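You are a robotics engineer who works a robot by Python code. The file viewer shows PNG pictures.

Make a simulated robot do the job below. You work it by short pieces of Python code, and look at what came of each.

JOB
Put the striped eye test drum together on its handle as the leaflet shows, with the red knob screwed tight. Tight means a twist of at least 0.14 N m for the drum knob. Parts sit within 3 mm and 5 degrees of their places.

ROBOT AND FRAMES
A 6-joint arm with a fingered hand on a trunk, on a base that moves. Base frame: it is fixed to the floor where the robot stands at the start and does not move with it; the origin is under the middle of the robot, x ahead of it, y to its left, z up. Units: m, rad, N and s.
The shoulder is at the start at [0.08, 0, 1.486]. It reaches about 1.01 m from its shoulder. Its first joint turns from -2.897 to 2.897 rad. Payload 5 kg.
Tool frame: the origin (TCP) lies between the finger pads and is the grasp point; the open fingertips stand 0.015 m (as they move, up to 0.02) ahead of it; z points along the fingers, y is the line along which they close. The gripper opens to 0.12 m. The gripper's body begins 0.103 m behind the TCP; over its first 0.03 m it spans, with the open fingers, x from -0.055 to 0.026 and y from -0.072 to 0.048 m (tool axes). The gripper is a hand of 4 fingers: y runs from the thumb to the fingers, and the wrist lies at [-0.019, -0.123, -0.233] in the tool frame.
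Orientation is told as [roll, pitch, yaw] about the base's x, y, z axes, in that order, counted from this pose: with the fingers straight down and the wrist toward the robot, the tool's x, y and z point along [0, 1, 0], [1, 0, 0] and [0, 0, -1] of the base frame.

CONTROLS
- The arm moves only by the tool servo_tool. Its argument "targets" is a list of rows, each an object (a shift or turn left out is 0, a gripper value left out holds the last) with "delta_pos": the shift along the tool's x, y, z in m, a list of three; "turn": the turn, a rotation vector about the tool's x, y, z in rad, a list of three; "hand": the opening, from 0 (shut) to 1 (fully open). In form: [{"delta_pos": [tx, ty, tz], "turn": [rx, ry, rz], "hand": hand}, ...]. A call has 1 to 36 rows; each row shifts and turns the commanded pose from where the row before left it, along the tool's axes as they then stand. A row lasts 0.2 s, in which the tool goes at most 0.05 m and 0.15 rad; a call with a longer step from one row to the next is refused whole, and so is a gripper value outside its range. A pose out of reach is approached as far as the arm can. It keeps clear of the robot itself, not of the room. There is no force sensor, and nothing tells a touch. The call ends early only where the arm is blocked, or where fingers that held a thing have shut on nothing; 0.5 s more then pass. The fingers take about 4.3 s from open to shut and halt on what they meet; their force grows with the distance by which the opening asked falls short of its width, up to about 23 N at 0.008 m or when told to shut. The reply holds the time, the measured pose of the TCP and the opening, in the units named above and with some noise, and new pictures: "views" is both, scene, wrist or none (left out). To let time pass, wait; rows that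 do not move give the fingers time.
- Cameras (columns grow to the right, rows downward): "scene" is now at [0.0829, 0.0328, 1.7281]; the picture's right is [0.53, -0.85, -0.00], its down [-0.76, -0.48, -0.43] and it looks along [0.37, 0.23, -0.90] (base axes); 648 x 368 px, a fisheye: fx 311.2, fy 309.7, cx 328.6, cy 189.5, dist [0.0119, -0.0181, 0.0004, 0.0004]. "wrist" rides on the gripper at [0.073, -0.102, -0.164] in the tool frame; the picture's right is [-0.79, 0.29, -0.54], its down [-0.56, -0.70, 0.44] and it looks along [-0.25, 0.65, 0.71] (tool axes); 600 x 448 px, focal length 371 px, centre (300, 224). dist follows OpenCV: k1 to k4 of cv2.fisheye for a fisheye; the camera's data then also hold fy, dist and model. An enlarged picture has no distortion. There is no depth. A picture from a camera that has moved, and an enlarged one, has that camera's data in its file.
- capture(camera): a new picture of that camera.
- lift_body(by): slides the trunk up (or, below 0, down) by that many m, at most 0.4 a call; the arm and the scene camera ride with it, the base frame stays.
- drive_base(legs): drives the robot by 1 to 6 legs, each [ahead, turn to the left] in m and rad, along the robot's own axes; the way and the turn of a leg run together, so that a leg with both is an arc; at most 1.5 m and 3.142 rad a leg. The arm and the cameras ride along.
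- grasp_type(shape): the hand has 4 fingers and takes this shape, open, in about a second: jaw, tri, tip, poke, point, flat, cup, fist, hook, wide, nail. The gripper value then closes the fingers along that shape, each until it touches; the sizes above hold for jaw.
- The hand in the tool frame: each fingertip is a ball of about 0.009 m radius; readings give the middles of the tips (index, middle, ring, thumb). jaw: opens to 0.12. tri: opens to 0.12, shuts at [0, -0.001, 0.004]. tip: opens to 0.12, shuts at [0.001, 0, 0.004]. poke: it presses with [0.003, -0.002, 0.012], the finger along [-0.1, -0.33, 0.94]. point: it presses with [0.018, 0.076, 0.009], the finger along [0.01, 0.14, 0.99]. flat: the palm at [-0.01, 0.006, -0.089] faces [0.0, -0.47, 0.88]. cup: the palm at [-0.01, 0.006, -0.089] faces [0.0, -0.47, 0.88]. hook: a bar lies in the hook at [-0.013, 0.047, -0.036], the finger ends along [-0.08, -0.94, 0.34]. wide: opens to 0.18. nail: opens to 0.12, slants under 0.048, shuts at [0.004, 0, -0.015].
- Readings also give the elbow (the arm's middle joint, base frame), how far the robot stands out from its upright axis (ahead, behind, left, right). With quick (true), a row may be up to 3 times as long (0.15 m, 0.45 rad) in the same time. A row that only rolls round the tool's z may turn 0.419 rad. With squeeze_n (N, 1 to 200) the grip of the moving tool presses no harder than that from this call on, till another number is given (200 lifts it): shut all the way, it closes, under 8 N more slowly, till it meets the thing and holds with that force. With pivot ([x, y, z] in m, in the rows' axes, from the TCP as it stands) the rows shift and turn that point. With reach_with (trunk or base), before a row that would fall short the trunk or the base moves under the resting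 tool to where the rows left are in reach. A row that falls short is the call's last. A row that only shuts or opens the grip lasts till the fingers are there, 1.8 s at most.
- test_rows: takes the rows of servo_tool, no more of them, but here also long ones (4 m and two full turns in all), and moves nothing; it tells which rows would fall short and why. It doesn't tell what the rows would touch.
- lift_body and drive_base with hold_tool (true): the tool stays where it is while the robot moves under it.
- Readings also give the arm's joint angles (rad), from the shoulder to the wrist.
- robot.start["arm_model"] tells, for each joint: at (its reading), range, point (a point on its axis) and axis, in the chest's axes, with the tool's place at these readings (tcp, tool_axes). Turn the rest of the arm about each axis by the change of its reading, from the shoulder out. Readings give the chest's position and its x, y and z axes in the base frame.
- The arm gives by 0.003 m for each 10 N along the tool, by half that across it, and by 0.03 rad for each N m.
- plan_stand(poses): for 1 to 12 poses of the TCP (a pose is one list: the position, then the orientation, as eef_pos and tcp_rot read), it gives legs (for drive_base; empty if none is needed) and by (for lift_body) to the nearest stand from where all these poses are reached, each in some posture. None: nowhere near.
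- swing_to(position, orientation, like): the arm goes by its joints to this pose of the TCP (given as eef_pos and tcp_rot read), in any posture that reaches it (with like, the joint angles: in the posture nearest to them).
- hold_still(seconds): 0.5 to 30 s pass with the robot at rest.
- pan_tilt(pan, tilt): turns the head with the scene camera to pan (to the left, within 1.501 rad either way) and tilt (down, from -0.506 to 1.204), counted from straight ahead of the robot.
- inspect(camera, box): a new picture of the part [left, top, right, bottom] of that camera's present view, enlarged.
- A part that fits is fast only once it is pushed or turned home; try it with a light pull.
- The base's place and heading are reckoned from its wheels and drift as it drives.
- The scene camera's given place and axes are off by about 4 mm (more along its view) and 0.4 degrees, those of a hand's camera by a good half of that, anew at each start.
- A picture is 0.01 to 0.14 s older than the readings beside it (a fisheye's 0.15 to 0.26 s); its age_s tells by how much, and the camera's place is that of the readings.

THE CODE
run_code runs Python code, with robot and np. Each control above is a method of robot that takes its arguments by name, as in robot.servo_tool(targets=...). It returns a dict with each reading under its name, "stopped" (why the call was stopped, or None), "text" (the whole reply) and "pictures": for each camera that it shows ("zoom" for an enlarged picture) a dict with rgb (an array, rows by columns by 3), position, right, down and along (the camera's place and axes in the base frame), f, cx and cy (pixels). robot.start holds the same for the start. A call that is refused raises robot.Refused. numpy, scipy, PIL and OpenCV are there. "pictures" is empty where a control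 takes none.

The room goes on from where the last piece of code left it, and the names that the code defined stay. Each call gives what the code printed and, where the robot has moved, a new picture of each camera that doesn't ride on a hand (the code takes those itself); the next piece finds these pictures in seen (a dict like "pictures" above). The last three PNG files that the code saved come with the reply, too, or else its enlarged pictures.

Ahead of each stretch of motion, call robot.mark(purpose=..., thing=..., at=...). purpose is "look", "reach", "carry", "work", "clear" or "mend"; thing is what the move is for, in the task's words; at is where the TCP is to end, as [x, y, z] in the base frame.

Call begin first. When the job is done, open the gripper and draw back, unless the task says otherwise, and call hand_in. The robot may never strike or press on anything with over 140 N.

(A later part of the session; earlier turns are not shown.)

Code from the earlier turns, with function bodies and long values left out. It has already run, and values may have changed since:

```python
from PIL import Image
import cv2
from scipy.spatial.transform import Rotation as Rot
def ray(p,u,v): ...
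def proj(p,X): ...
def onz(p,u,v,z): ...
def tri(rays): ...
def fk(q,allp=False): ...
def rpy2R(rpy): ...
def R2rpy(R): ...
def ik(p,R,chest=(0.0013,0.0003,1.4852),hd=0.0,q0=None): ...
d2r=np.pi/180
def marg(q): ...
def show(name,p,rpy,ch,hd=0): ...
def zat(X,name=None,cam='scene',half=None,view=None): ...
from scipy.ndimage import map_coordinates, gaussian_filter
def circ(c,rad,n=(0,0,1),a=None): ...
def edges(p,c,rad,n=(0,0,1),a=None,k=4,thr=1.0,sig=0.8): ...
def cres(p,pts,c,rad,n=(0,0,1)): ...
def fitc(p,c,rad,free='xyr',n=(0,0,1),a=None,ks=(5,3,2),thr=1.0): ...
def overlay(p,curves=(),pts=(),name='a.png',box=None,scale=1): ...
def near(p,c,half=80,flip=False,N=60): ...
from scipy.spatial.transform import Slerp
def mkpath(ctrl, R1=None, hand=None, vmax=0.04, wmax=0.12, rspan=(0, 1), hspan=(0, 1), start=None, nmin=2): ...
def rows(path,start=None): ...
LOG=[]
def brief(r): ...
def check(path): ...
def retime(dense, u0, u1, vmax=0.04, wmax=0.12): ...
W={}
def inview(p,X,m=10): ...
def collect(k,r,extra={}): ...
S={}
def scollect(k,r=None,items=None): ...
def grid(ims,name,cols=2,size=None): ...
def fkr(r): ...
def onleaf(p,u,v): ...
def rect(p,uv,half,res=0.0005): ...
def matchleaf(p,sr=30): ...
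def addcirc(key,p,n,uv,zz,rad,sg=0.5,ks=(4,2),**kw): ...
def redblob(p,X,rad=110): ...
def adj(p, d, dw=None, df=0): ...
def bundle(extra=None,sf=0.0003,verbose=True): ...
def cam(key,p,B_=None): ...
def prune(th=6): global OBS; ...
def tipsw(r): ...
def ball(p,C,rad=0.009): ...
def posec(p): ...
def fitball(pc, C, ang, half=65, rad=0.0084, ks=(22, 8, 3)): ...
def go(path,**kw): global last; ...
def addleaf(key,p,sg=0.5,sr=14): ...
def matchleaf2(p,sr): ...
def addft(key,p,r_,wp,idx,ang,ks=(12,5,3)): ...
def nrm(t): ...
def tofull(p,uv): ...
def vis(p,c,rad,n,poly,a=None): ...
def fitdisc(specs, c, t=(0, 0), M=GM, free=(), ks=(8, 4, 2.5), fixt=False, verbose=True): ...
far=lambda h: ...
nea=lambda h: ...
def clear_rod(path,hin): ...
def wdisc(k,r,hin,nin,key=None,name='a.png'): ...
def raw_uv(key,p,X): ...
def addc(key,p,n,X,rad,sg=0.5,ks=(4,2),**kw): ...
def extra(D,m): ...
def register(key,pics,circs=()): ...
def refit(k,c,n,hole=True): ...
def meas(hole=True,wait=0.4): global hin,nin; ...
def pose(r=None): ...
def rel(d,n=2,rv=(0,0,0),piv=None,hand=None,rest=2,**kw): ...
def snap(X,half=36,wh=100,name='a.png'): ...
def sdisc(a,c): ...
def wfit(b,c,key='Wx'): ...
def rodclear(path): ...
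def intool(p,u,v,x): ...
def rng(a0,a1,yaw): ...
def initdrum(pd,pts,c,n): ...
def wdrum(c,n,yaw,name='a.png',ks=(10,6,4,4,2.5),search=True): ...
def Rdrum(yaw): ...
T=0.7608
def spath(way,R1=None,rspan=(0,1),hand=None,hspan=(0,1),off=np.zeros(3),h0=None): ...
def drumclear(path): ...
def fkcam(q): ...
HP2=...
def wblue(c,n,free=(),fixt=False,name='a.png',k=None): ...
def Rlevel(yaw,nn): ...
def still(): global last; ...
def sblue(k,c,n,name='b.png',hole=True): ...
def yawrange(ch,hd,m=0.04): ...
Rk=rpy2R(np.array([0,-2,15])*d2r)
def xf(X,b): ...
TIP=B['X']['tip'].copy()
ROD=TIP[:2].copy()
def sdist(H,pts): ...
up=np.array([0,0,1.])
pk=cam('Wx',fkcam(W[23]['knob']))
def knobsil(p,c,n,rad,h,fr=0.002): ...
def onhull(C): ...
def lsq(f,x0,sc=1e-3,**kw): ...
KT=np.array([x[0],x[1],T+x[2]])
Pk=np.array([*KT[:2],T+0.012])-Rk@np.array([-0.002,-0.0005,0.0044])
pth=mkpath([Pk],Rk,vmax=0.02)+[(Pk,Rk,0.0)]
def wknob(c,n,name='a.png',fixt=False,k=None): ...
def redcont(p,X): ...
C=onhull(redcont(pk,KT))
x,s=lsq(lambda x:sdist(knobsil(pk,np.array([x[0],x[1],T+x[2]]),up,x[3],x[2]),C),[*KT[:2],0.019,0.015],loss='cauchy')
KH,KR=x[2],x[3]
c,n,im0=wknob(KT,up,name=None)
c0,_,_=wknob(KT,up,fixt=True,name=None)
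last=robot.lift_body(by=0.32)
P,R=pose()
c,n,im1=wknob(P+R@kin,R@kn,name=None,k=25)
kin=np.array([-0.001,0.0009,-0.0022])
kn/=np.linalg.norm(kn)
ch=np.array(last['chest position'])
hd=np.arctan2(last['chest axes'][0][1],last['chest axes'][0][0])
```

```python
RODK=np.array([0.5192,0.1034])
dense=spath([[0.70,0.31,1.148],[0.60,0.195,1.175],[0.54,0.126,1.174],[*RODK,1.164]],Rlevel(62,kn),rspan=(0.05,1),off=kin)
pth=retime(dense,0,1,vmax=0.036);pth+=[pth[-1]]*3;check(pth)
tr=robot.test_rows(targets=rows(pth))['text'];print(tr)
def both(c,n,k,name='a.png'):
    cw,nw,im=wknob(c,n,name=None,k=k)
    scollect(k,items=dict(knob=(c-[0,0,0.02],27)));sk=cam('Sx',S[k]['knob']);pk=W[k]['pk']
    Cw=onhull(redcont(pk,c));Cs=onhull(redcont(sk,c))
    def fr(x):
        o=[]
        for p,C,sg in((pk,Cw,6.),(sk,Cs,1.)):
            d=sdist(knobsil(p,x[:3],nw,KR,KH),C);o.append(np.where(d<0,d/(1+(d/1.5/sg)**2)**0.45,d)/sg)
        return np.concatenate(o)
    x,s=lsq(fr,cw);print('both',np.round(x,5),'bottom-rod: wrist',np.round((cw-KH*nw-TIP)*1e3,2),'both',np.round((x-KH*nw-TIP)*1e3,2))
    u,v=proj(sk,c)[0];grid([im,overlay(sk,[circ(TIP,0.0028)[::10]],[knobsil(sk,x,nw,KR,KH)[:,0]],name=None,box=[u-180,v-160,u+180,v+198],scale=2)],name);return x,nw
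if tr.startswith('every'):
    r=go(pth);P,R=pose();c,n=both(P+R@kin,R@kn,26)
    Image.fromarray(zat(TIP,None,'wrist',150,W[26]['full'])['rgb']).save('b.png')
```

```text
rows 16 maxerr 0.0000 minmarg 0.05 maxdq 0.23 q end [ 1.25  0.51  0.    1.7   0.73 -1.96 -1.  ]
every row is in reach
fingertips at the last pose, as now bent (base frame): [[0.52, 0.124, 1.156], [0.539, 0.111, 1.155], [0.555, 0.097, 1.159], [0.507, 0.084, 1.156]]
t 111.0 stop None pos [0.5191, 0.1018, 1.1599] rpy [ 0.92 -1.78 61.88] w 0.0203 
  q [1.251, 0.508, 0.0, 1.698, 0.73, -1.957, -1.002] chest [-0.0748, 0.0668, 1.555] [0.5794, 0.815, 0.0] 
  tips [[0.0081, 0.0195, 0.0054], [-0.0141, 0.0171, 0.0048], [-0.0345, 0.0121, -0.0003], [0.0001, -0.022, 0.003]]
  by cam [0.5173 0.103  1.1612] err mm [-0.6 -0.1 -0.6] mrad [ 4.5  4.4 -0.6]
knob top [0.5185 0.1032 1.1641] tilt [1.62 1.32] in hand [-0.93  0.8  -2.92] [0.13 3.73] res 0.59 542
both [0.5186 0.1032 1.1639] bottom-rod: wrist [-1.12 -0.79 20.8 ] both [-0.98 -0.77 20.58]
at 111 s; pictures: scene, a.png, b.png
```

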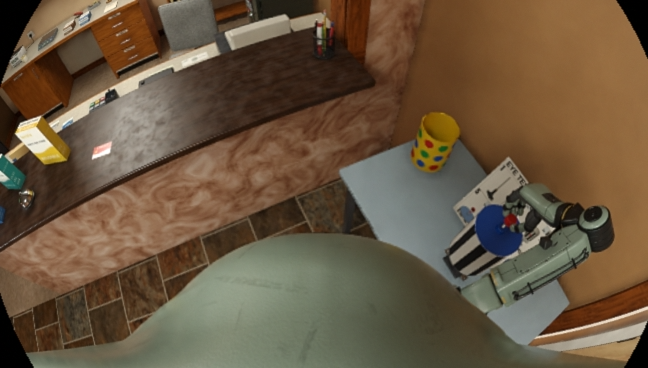

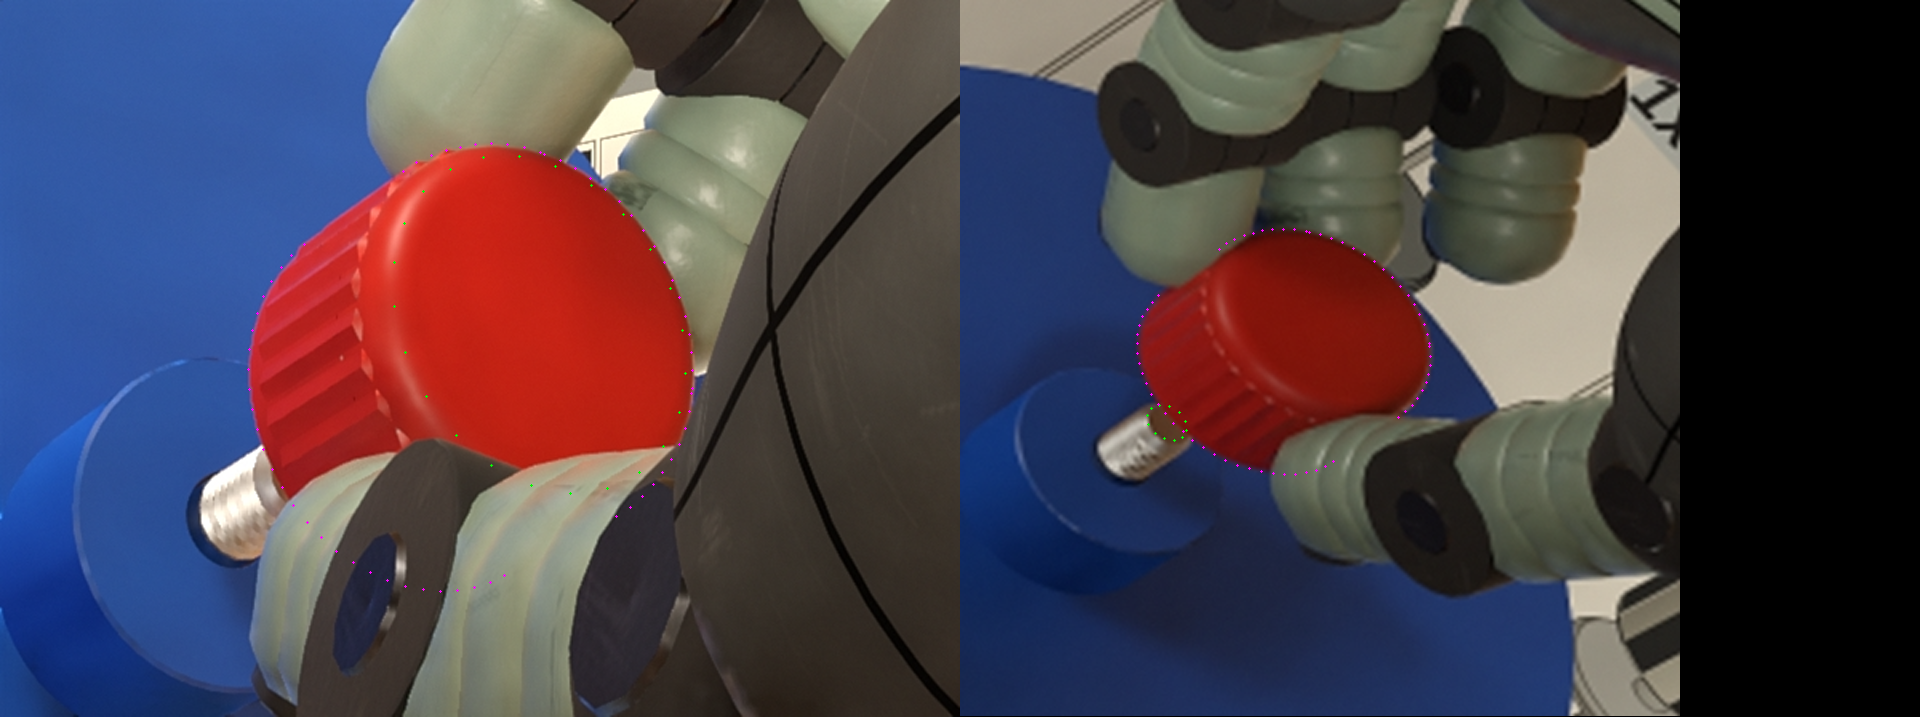

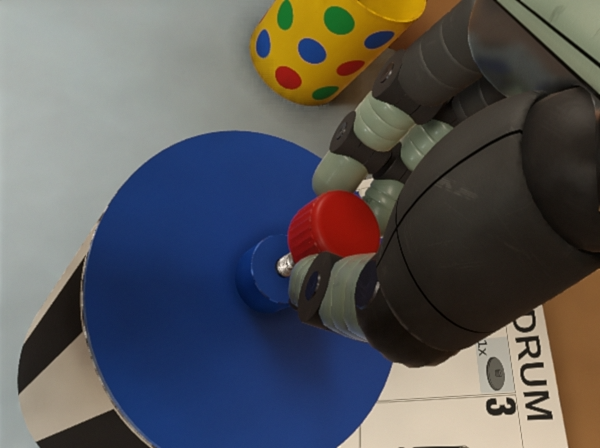

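```python
pk=W[26]['pk'];HUBZ=1.1117
print('hub rim',fitc(pk,np.array([*ROD,HUBZ]),0.0146,'xy',a=near(pk,TIP,95),ks=(5,3,2))[0])
d_=cam('Wx',fkcam(zat(TIP,None,'wrist',150,W[26]['full'])));print('blue',fitc(d_,np.array([*ROD,1.0937]),0.075,'xy',a=vis(d_,np.array([*ROD,1.0937]),0.075,up,HP2,near(d_,TIP,125,True,120)),ks=(4,2))[0])
sk=cam('Sx',S[26]['knob']);print('blue by scene',fitc(sk,np.array([*ROD,1.0937]),0.075,'xy',a=np.linspace(40,90,50)*d2r,ks=(4,2))[0],'hub',fitc(sk,np.array([*ROD,HUBZ]),0.0148,'xy',a=np.linspace(70,230,60)*d2r,ks=(3,2))[0])
# tilt by both cameras together
Cw=onhull(redcont(pk,c));Cs=onhull(redcont(sk,c))
def fr(x):
    o=[]
    for p,C,sg in((pk,Cw,2.),(sk,Cs,1.)):
        d=sdist(knobsil(p,x[:3]+(x[5:8] if p is sk else 0),nrm(x[3:5]*10),KR,KH),C);o.append(np.where(d<0,d/(1+(d/1.5)**2)**0.45,d)/sg)
    return np.concatenate(o+[x[5:8]/0.001])
x,s=lsq(fr,[*c,*(n[:2]/10),0,0,0]);print(x[:3],x[3:5]*10/d2r,x[5:]*1e3)
```

```text
hub rim [0.5187 0.1035 1.1117]
blue [0.5186 0.103  1.0937]
blue by scene [0.5189 0.1028 1.0937] hub [0.519  0.1029 1.1117]
[0.5185 0.1033 1.164 ] [1.02   1.4414] [ 0.8688 -0.1053 -1.0467]
at 111 s; pictures: 380_zoom.png
```

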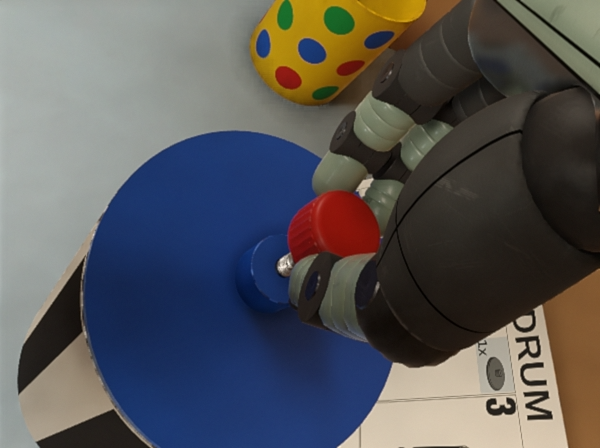

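```python
c=x[:3];n=nrm(x[3:5]*10);P,R=pose();kin=R.T@(c-P);kn=R.T@n
RODK=np.array([0.5188,0.1034]);Q=Rlevel(66,kn);sl=Slerp([0,1],Rot.from_matrix([R,Q]));pth=[]
for u,z_ in [(0.3,0.005),(0.75,0.012),(1,0.017),(1,0.020),(1,0.0225),(1,0.0245),(1,0.0245),(1,0.0245)]:
    Qu=sl(u).as_matrix();pth.append((np.array([*(c[:2]+u*(RODK-c[:2])),c[2]-z_])-Qu@kin,Qu,None))
check(pth);r=go(pth);P,R=pose();print('pred',P+R@kin);c,n=both(P+R@kin,R@kn,27)
```

```text
rows 8 maxerr 0.0000 minmarg 0.05 maxdq 0.04 q end [ 1.26  0.49  0.    1.63  0.76 -1.93 -1.11]
t 112.7 stop None pos [0.519, 0.1023, 1.1353] rpy [ 0.74 -3.44 65.89] w 0.0204 
  q [1.264, 0.492, 0.0, 1.632, 0.759, -1.925, -1.108] chest [-0.0748, 0.0668, 1.555] [0.5794, 0.815, 0.0] 
  tips [[0.0086, 0.0193, 0.0045], [-0.0141, 0.0171, 0.0048], [-0.0345, 0.0121, -0.0003], [0.0001, -0.022, 0.003]]
  by cam [0.5174 0.102  1.1363] err mm [-0.2 -1.1 -0.3] mrad [-2.3  0.6 -3.2]
pred [0.5186 0.1023 1.1391]
knob top [0.5188 0.1019 1.1391] tilt [ 0.46 -0.97] in hand [-1.24  0.66 -2.78] [-0.12  2.72] res 0.65 549
both [0.5197 0.1026 1.1386] bottom-rod: wrist [-0.44 -1.26 -4.2 ] both [ 0.49 -0.64 -4.76]
at 113 s; pictures: scene, a.png
```

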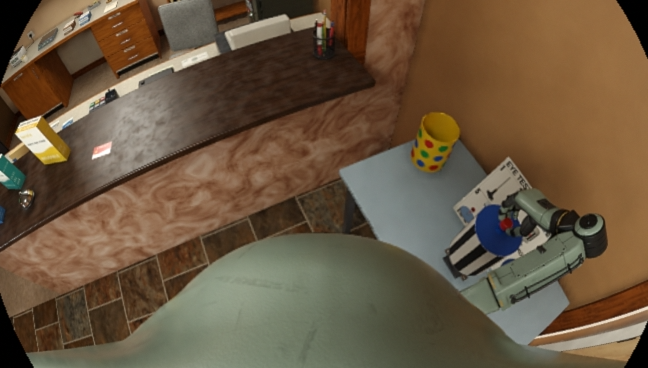

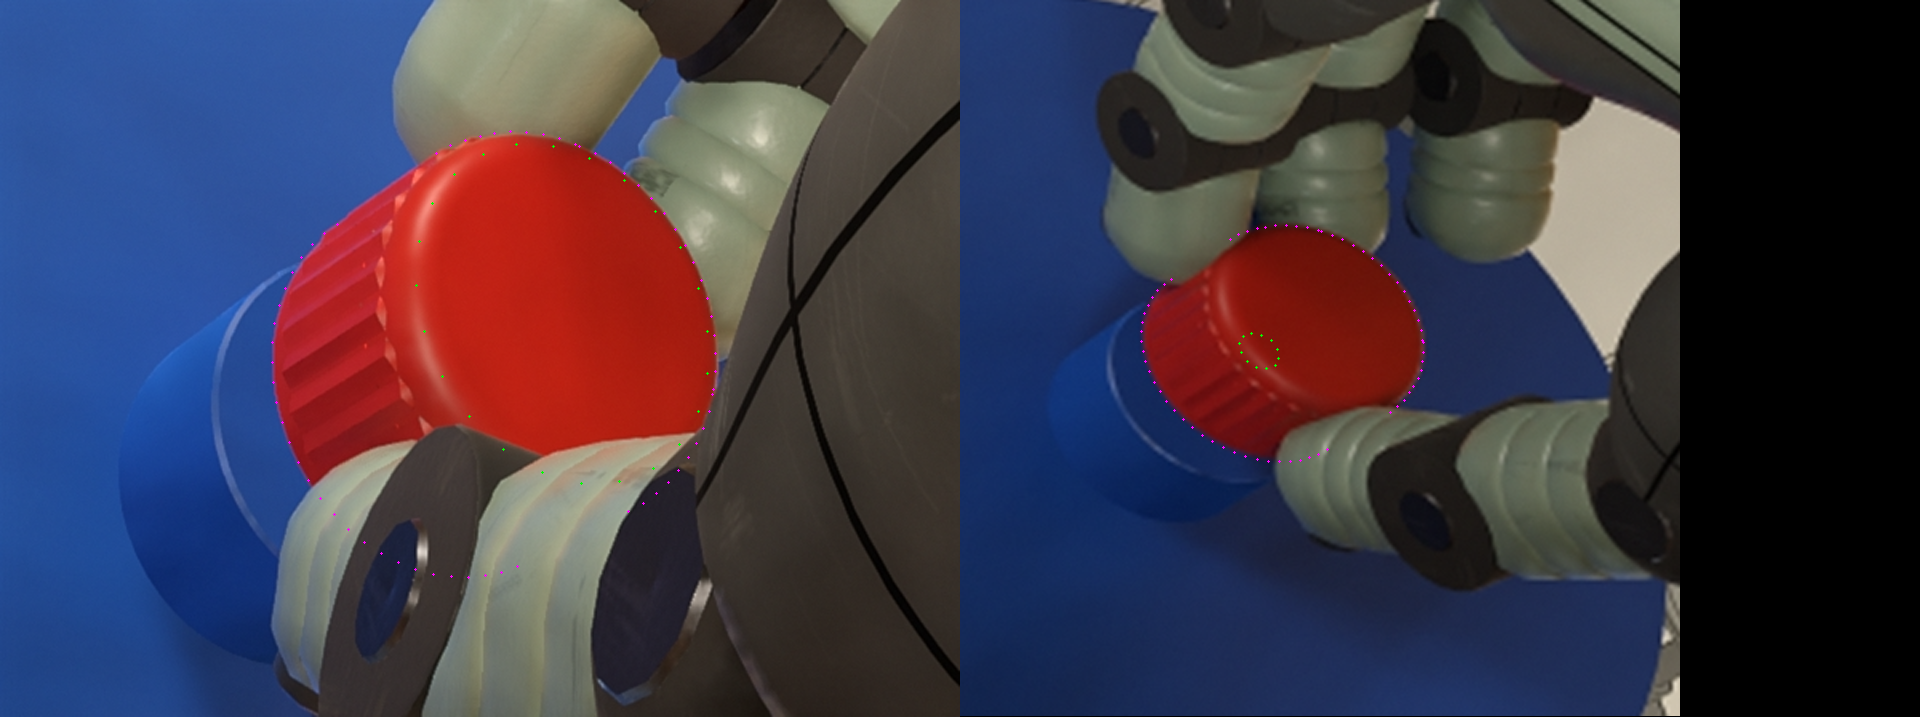

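```python
def gap(k,c,n):
    pk=W[k]['pk'];h=fitc(pk,np.array([*RODK,HUBZ]),0.0146,'xy',a=near(pk,TIP,60),ks=(8,4,2))[0]
    # knob height with its axis held on the hub's
    C=onhull(redcont(pk,c));o=pk['position'];e=np.cross(up,h-o);e/=np.linalg.norm(e)
    def fr(x):
        d=sdist(knobsil(pk,h+e*x[0]+up*(x[1]+KH),up,KR,KH),C);return np.where(d<0,d/(1+(d/1.5)**2)**0.45,d)
    x,s=lsq(fr,[0,c[2]-KH-HUBZ]);print('hub',h,'side %.2f gap %.2f mm'%(x[0]*1e3,x[1]*1e3),'res',round(float(np.median(np.abs(s.fun))),2));return x[1]
gap(27,c,n)
r=rel([0,0.0006,-0.0035],3,rest=2);P,R=pose();print('pred',P+R@kin);c,n=both(P+R@kin,R@kn,28);gap(28,c,n)
```

```text
hub [0.5179 0.1024 1.1117] side -0.70 gap 9.22 mm res 0.75
t 113.8 stop None pos [0.5193, 0.1021, 1.1317] rpy [ 0.63 -3.44 65.89] w 0.0204 
  q [1.262, 0.489, 0.0, 1.628, 0.756, -1.92, -1.112] chest [-0.0753, 0.0664, 1.555] [0.5795, 0.815, 0.0004] 
  tips [[0.0086, 0.0193, 0.0045], [-0.0144, 0.0179, 0.0035], [-0.0345, 0.0121, -0.0003], [0.0001, -0.022, 0.003]]
  by cam [0.5171 0.1025 1.1335] err mm [-0.3 -0.1  0.7] mrad [-0.5  0.8  0.5]
pred [0.5182 0.1028 1.1363]
knob top [0.5181 0.1023 1.1364] tilt [-0.72  0.28] in hand [-0.99  0.42 -2.92] [1.5  3.34] res 0.68 539
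both [0.5189 0.1029 1.1363] bottom-rod: wrist [-0.71 -1.28 -6.87] both [ 0.11 -0.75 -7.06]
hub [0.5177 0.1022 1.1117] side -0.30 gap 6.53 mm res 0.77
at 114 s; pictures: scene, a.png
```

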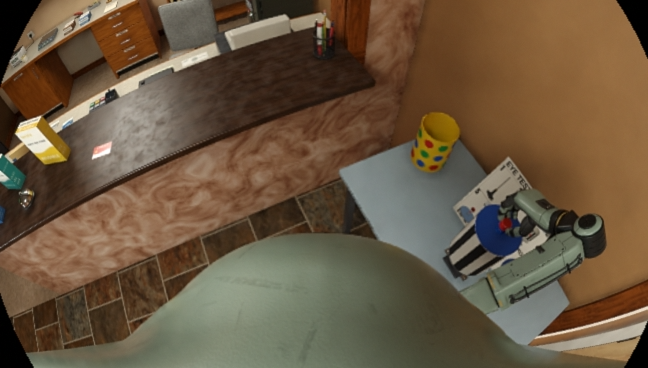

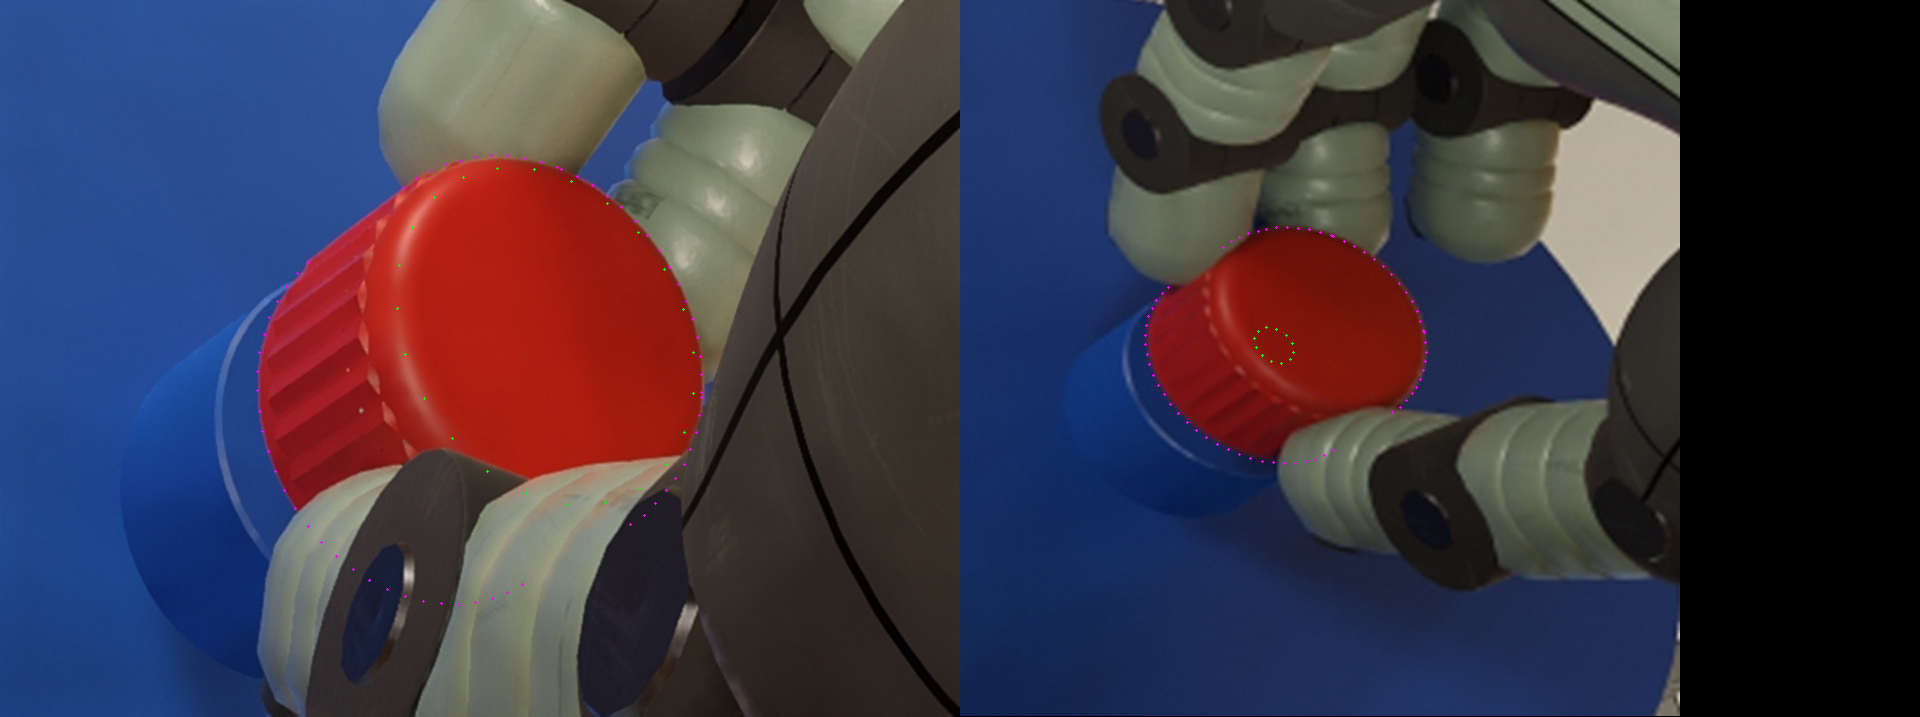

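```python
robot.mark(purpose="work", thing="red knob", at=[*RODK,1.128])
def turnpath(deg,dz=0,piv=None,hand=None,wmax=0.148,start=None,shift=(0,0),ease=1.2):
    P,R=start or pose();piv=np.array(piv,float);out=[]
    for N in range(1,60):
        k=np.arange(N)+.5;vv=np.minimum(1,np.minimum(k,N-k)/ease);u=np.cumsum(vv)/vv.sum()
        if np.diff(np.r_[0,u]).max()*abs(deg)*d2r<=wmax: break
    for a in u:
        Q=Rot.from_euler('z',deg*d2r*a).as_matrix();out.append((piv+Q@(P-piv)+a*np.array([*shift,dz]),Q@R,hand))
    return out
P,R=pose();kin=np.array([-0.0010,0.0007,-0.0029]);kn=R.T@up
pth=turnpath(-134,-0.0008,P+R@kin);pth+=[pth[-1]]*2;check(pth)
tr=robot.test_rows(targets=rows(pth))['text'];print(tr[:40])
if tr.startswith('every'):
    r=go(pth);P,R=pose();print('pred',P+R@kin);c,n,im=wknob(P+R@kin,up,k=29,name=None);gap(29,c,n)
    BOXK=[255,250,355,350]
    grid([W[28]['knob']['rgb'],W[29]['knob']['rgb']],'a.png')
```

```text
rows 19 maxerr 0.0000 minmarg 0.09 maxdq 0.15 q end [ 0.77  0.38  0.    1.81 -0.74 -1.91  1.02]
every row is in reach
fingertips at the 
t 118.0 stop None pos [0.5214, 0.1032, 1.1311] rpy [  1.32  -3.44 -68.35] w 0.0206 
  q [0.768, 0.374, 0.0, 1.819, -0.735, -1.904, 1.031] chest [-0.0743, 0.066, 1.5542] [0.5794, 0.815, 0.0007] 
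  tips [[0.0086, 0.0193, 0.0045], [-0.0144, 0.0168, 0.0046], [-0.0345, 0.0121, -0.0003], [-0.0012, -0.022, 0.0031]]
  by cam [0.5211 0.1027 1.1329] err mm [ 2.1 -0.8  0.2] mrad [  2.8 -11.3  -2.5]
pred [0.5203 0.1018 1.1358]
knob top [0.52   0.1035 1.1368] tilt [1.32 8.16] in hand [-0.68 -0.91 -3.98] [ 5.61 -3.65] res 0.62 532
hub [0.5186 0.1022 1.1117] side 1.13 gap 6.52 mm res 0.69
at 118 s; pictures: scene, a.png
```

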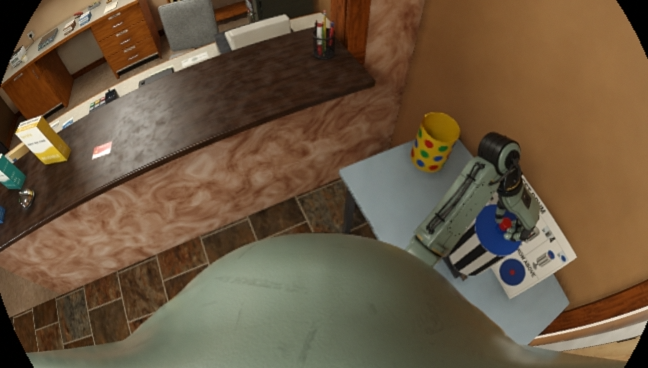

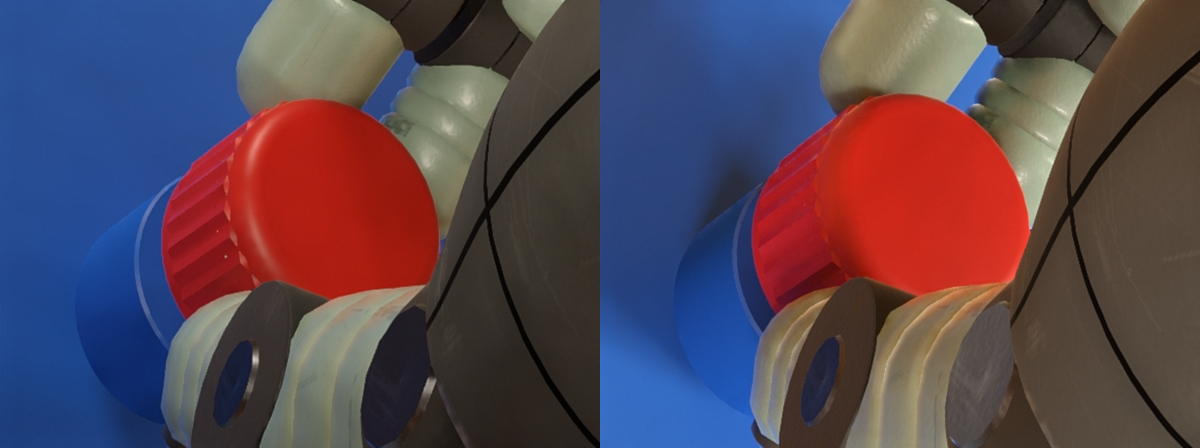

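```python
def unwrap(pk,ax,rad=0.015,zs=np.arange(1.104,1.142,0.0001),half=60):
    a=near(pk,ax,half,False,4*half+1);A,Z=np.meshgrid(a,zs[::-1]);X=np.stack([ax[0]+rad*np.cos(A),ax[1]+rad*np.sin(A),Z],-1).reshape(-1,3)
    U=(proj(pk,X)-0.5).astype(np.float32).reshape(*A.shape,2);return cv2.remap(pk['rgb'],U[...,0],U[...,1],cv2.INTER_CUBIC)
def axis(k):
    if 'disc' not in W[k]: W[k]['disc']=fkcam(zat(TIP-[0,0,.02],None,'wrist',150,W[k]['full']))
    d_=cam('Wx',W[k]['disc']);c0=np.array([*RODK,1.0937]);return fitc(d_,c0,0.075,'xy',a=vis(d_,c0,0.075,up,HP2,near(d_,TIP,125,True,120)),ks=(5,3,2))[0]
print(axis(29))
ims=[cv2.resize(unwrap(W[k]['pk'],ax),None,fx=2,fy=2,interpolation=cv2.INTER_CUBIC) for k,ax in((27,[0.5179,0.1024]),(28,[0.5177,0.1022]),(29,[0.5186,0.1022]))]
grid(ims,'a.png',3)
scollect(29,items=dict(knob=(TIP,27)))
Image.fromarray(cv2.resize(S[29]['knob']['rgb'][160:490,160:490],None,fx=3,fy=3,interpolation=cv2.INTER_CUBIC)).save('b.png')
Image.fromarray(im).save('c.png')
```

```text
[0.5196 0.101  1.0937]
at 118 s; pictures: a.png, b.png, c.png
```

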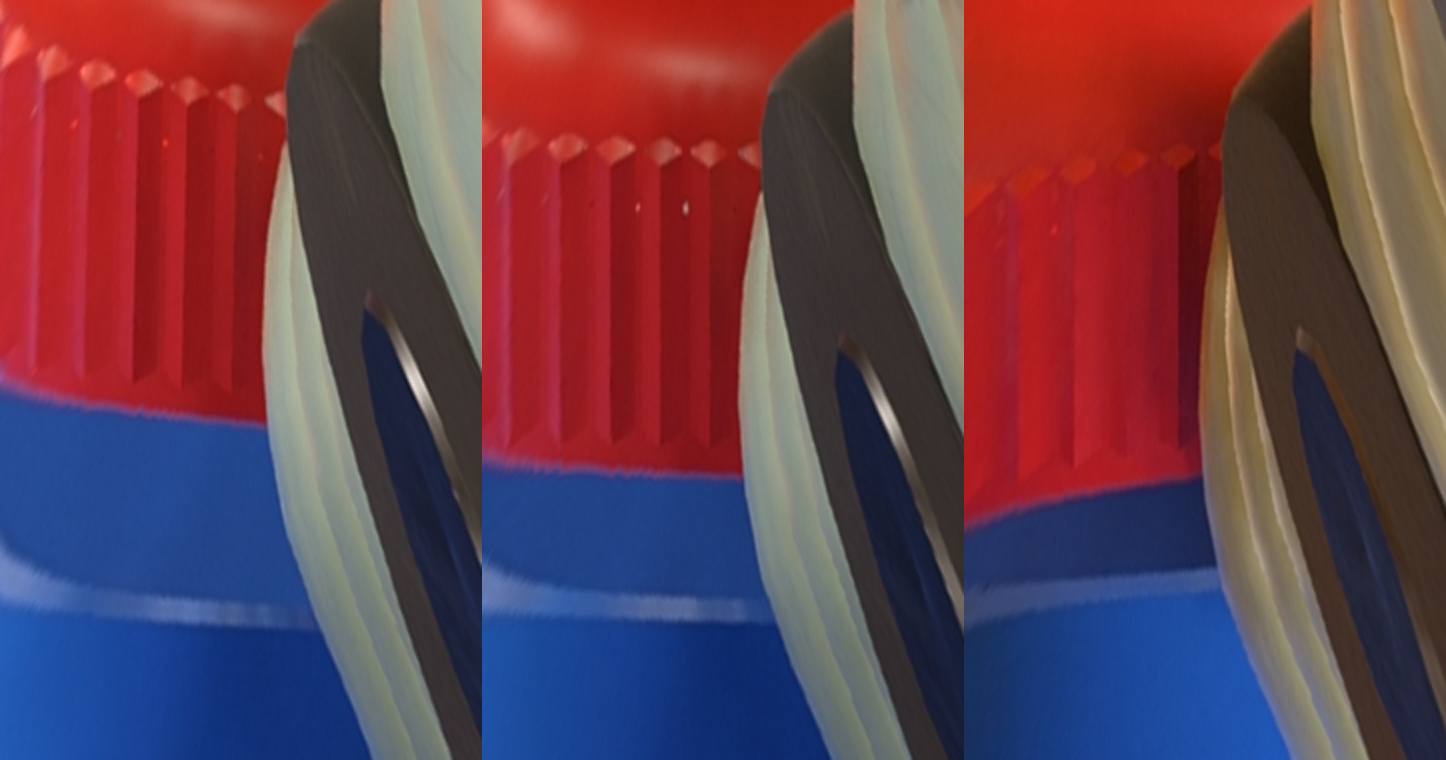

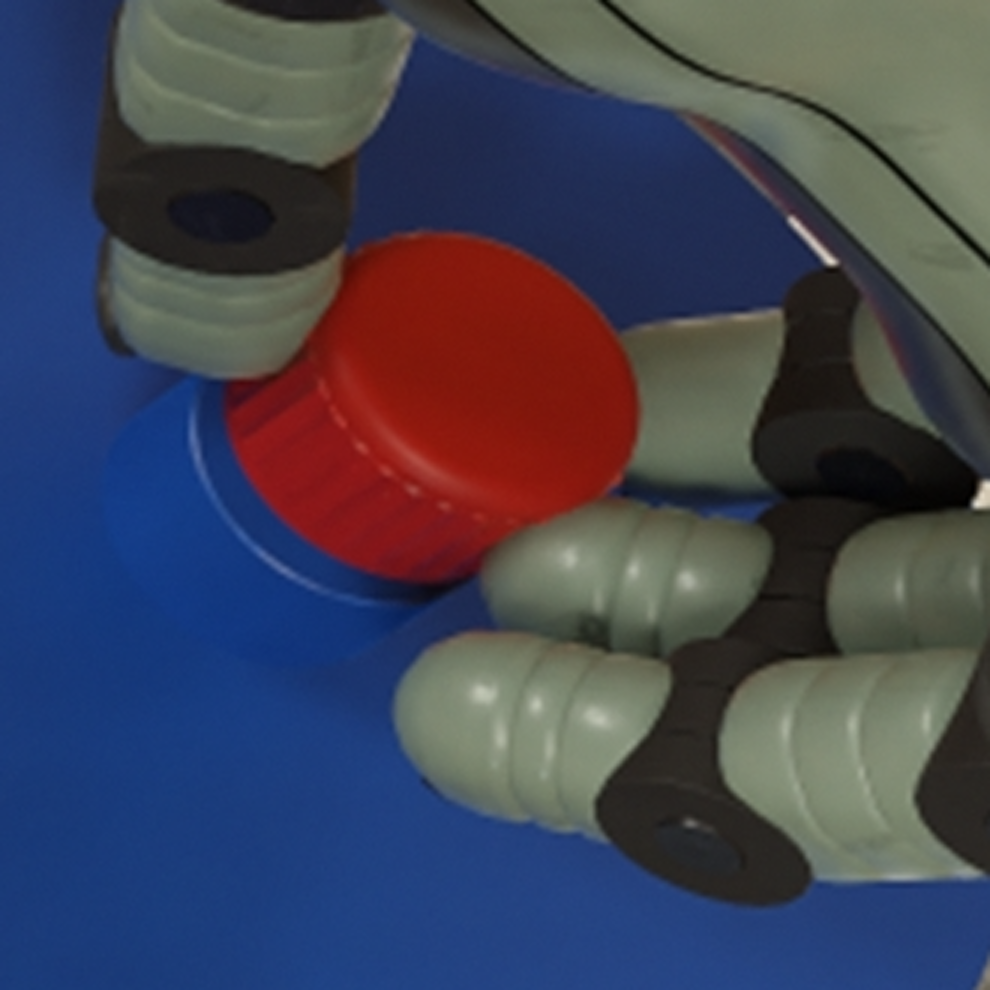

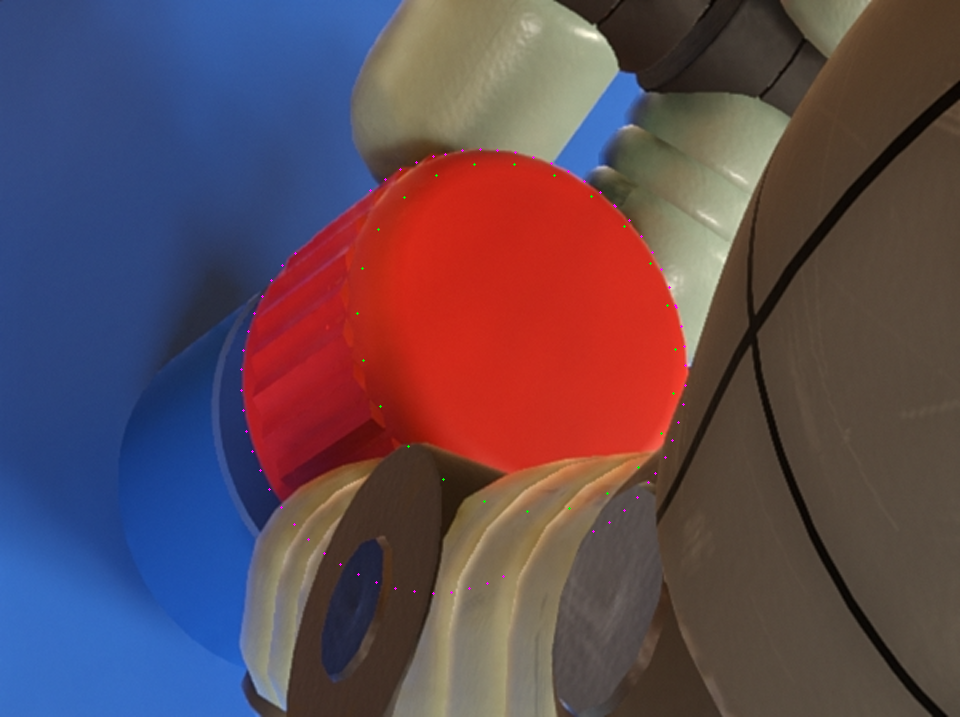

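```python
ims=[]
for k in(27,28,29):
    sk=cam('Sx',S[k]['knob']);h=fitc(sk,np.array([*ROD,HUBZ]),0.0148,'xy',a=np.linspace(110,230,60)*d2r,ks=(4,2))[0];print(h)
    ims.append(cv2.resize(unwrap(sk,[0.519,0.1030],half=70),None,fx=2,fy=2,interpolation=cv2.INTER_CUBIC))
grid(ims,'a.png',3)
def fit2(k,c,n):
    pk=W[k]['pk'];sk=cam('Sx',S[k]['knob']);Cw=onhull(redcont(pk,c));Cs=onhull(redcont(sk,c))
    def fr(x):
        o=[]
        for p,C,sg in((pk,Cw,2.),(sk,Cs,1.)):
            d=sdist(knobsil(p,x[:3]+(x[5:8] if p is sk else 0),nrm(x[3:5]*10),KR,KH),C);o.append(np.where(d<0,d/(1+(d/1.5)**2)**0.45,d)/sg)
        return np.concatenate(o+[x[5:8]/0.0005])
    x,s=lsq(fr,[*c,*(n[:2]/10),0,0,0]);print(k,x[:3],'tilt',x[3:5]*10/d2r,x[5:]*1e3);return x[:3],nrm(x[3:5]*10)
for k in(28,29): fit2(k,np.array([*RODK,1.136]),up)
```

```text
[0.5186 0.1025 1.1117]
[0.519  0.1027 1.1117]
[0.5191 0.1034 1.1117]
28 [0.518  0.1023 1.1365] tilt [-1.1855  0.4734] [0.8068 0.7008 0.1215]
29 [0.5198 0.1021 1.1372] tilt [ 0.5439 -0.2358] [-1.1088  1.4477 -0.4639]
at 118 s; pictures: a.png
```

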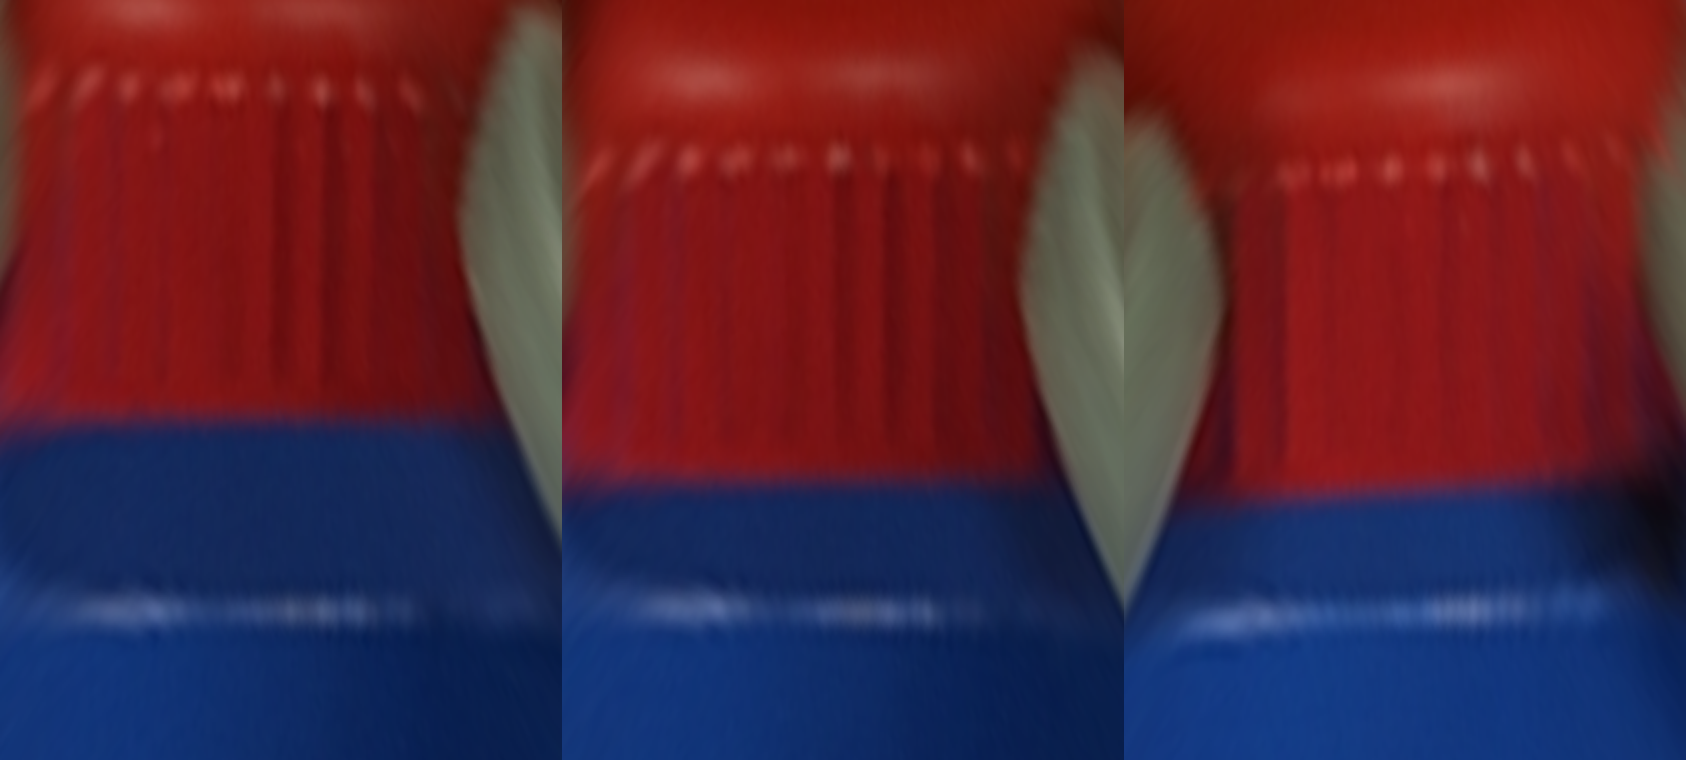

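```python
def sgap(k):
    sk=cam('Sx',S[k]['knob']);U=unwrap(sk,[0.519,0.1030],half=70);pr=U[:,110:171].astype(float).mean(1);zs=np.arange(1.104,1.142,0.0001)[::-1]
    d=pr[:,0]-pr[:,2];i=np.where((d[:-1]>0)&(d[1:]<=0))[0];i=i[-1] if len(i) else 0
    j=i+10+np.argmax(gaussian_filter(pr[:,1],3)[i+10:]-gaussian_filter(pr[:,1],20)[i+10:]);print('scene: knob foot %.4f hub rim %.4f gap %.2f'%(zs[i],zs[j],(zs[i]-zs[j])*1e3))
    return cv2.resize(U,None,fx=2,fy=2,interpolation=cv2.INTER_CUBIC)
def look(k,prev=None):
    f=robot.capture(camera='wrist')['pictures']['wrist'];zz=robot.inspect(camera='wrist',box=[245,255,345,355])['pictures']['zoom'];W[k]=dict(r=last,full=f,knob=zz,pk=cam('Wx',fkcam(zz)),pose=pose())
    ax=axis(k);P,R=pose();print('axis',ax[:2],'in hand',np.round(R.T@(np.array([*ax[:2],P[2]-0.004])-P)*1e3,2));W[k]['ax']=ax
    scollect(k,items=dict(knob=(TIP,27)));ims=[sgap(k),cv2.resize(unwrap(W[k]['pk'],ax),None,fx=2,fy=2,interpolation=cv2.INTER_CUBIC),zz['rgb'] if prev is None else np.vstack([W[prev]['knob']['rgb'][40:420],zz['rgb'][40:420]])]
    grid(ims,'a.png',3);return ax
sgap(28);look(29)
r=rel([-0.0003,-0.0008,-0.003],3,rest=2);look(30,29);
```

```text
scene: knob foot 1.1179 hub rim 1.1113 gap 6.60
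axis [0.5196 0.101 ] in hand [-2.16  0.77  4.  ]
scene: knob foot 1.1174 hub rim 1.1113 gap 6.10
t 119.0 stop None pos [0.5199, 0.1033, 1.1288] rpy [  1.32  -3.5  -68.47] w 0.0208 
  q [0.768, 0.372, 0.0, 1.819, -0.735, -1.901, 1.033] chest [-0.0745, 0.0671, 1.554] [0.5794, 0.815, 0.0009] 
  tips [[0.0086, 0.0193, 0.0045], [-0.0144, 0.0168, 0.0046], [-0.0345, 0.0121, -0.0003], [0.0014, -0.0215, 0.0037]]
  by cam [0.5211 0.1036 1.1322] err mm [0.3 1.7 2.3] mrad [-0.7 -2.1  0.1]
axis [0.52   0.1024] in hand [-1.52  0.41  4.  ]
scene: knob foot 1.1174 hub rim 1.1114 gap 6.00
at 119 s; pictures: scene, a.png
```

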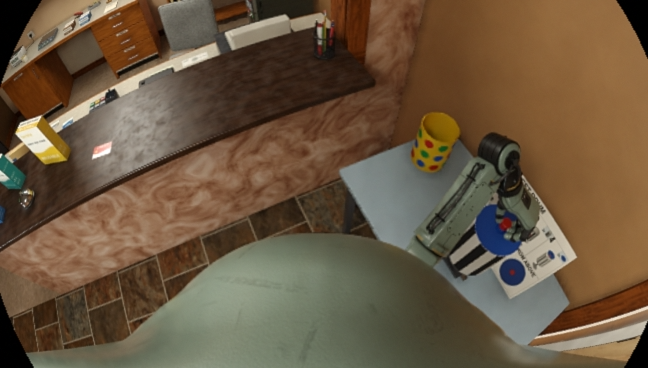

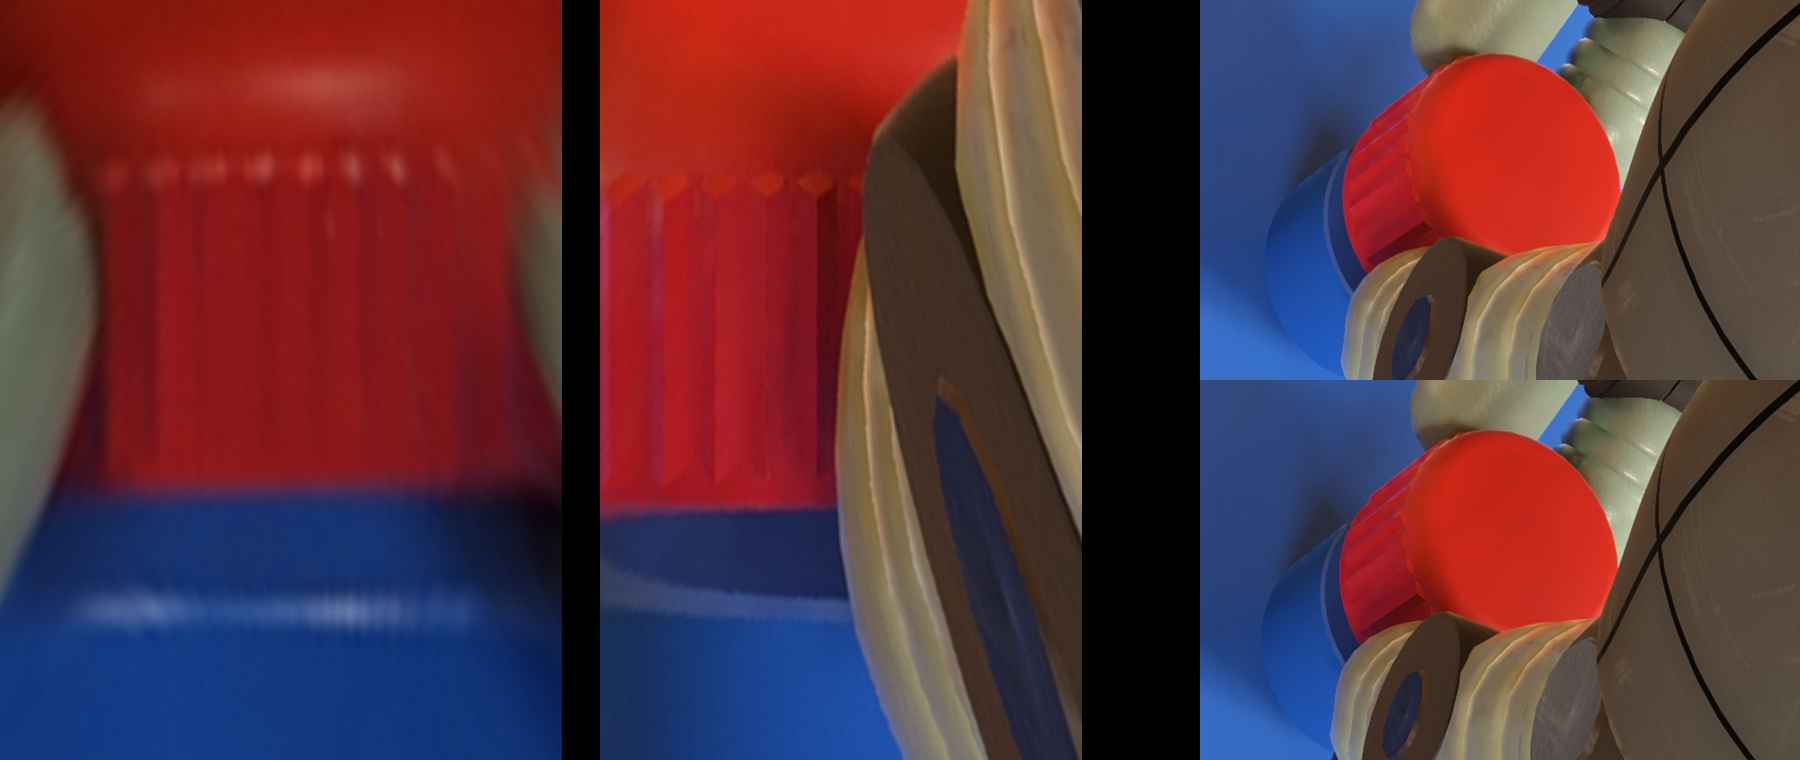

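```python
ch=np.array(last['chest position'])
GIN=np.array([-0.0017,0.0002,0.0042])   # knob axis at fingertip height, tool frame
def kpose(yaw,zc,pitch,roll=0,xy=None):
    Q=rpy2R(np.array([roll,pitch,yaw])*d2r);return np.array([*(RODK if xy is None else xy),zc])-Q@GIN,Q
for pitch,roll in[(0,0),(-3.5,0),(-6,0),(-8,0),(-8,4),(-8,-4),(-10,0)]:
    out=[]
    for sg in(1,-1):
        q=None;y=0
        while abs(y)<170:
            q1,e=ik(*kpose(y,1.1265,pitch,roll),ch,hd,q)
            if e>1e-4 or marg(q1)<0.05: break
            q=q1;y+=sg*2
        out.append(y-sg*2)
    print(pitch,roll,out)
```

```text
0 0 [68, -68]
-3.5 0 [70, -72]
-6 0 [72, -74]
-8 0 [74, -76]
-8 4 [70, -80]
-8 -4 [78, -72]
-10 0 [76, -78]
at 119 s; pictures: none, as the robot has not moved
```

```python
def gocmd(path,start,**kw):
    global last,CMD
    r=robot.servo_tool(targets=rows(path,start),**kw);last=r;LOG.append(r);CMD=(path[-1][0],path[-1][1]);p,R=pose()
    print('t',r['clock'],r['stopped'],'yaw',round(r['tcp_rot'][2]/d2r,1),'w',r['gripper_width'],'err',np.round((p-CMD[0])*1e3,1),np.round(Rot.from_matrix(R@CMD[1].T).as_rotvec()*1e3,1),'tips',np.round(np.array(r['fingertips'])[[0,1,3]].ravel()*1e3,1))
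    if r['stopped']: print(r['text']);raise RuntimeError('stopped')
    return r
def prof(total,wmax,ease):
    for N in range(1,60):
        k=np.arange(N)+.5;vv=np.minimum(1,np.minimum(k,N-k)/ease);u=np.cumsum(vv)/vv.sum()
        if np.diff(np.r_[0,u]).max()*abs(total)<=wmax: return u
OPEN=0.045/0.18;PITCH=-2.5;Y0,Y1=68,-70
def windback(zc,start,yaw=Y0):
    P,R=start;e0=R2rpy(R)/d2r;g0=P+R@GIN;g1=np.array([*RODK,zc]);pth=[(P,R,OPEN)]
    for u in prof((yaw-e0[2])*d2r,0.27,2.0):
        Q=rpy2R((e0+(np.array([0,PITCH,yaw])-e0)*u)*d2r);pth.append((g0+(g1-g0)*u-Q@GIN,Q,OPEN))
    return gocmd(pth+[pth[-1]]*2,start,quick=True)
P,R=pose()
RODK=np.array([0.5183,0.1027])
windback(1.1270,(P+[-0.001,-0.0005,-0.0025],R));ax=look(31,30)
```

```text
t 123.8 None yaw 68.1 w 0.0443 err [ 2.   2.7 -0.9] [5.3 6.1 1.5] tips [  8.2  31.6   4.9 -14.8  32.9   4.8   0.8 -32.8   4.1]
axis [0.5208 0.1034] in hand [-2.93 -1.5   3.91]
scene: knob foot 1.1173 hub rim 1.1113 gap 6.00
at 124 s; pictures: scene, a.png
```

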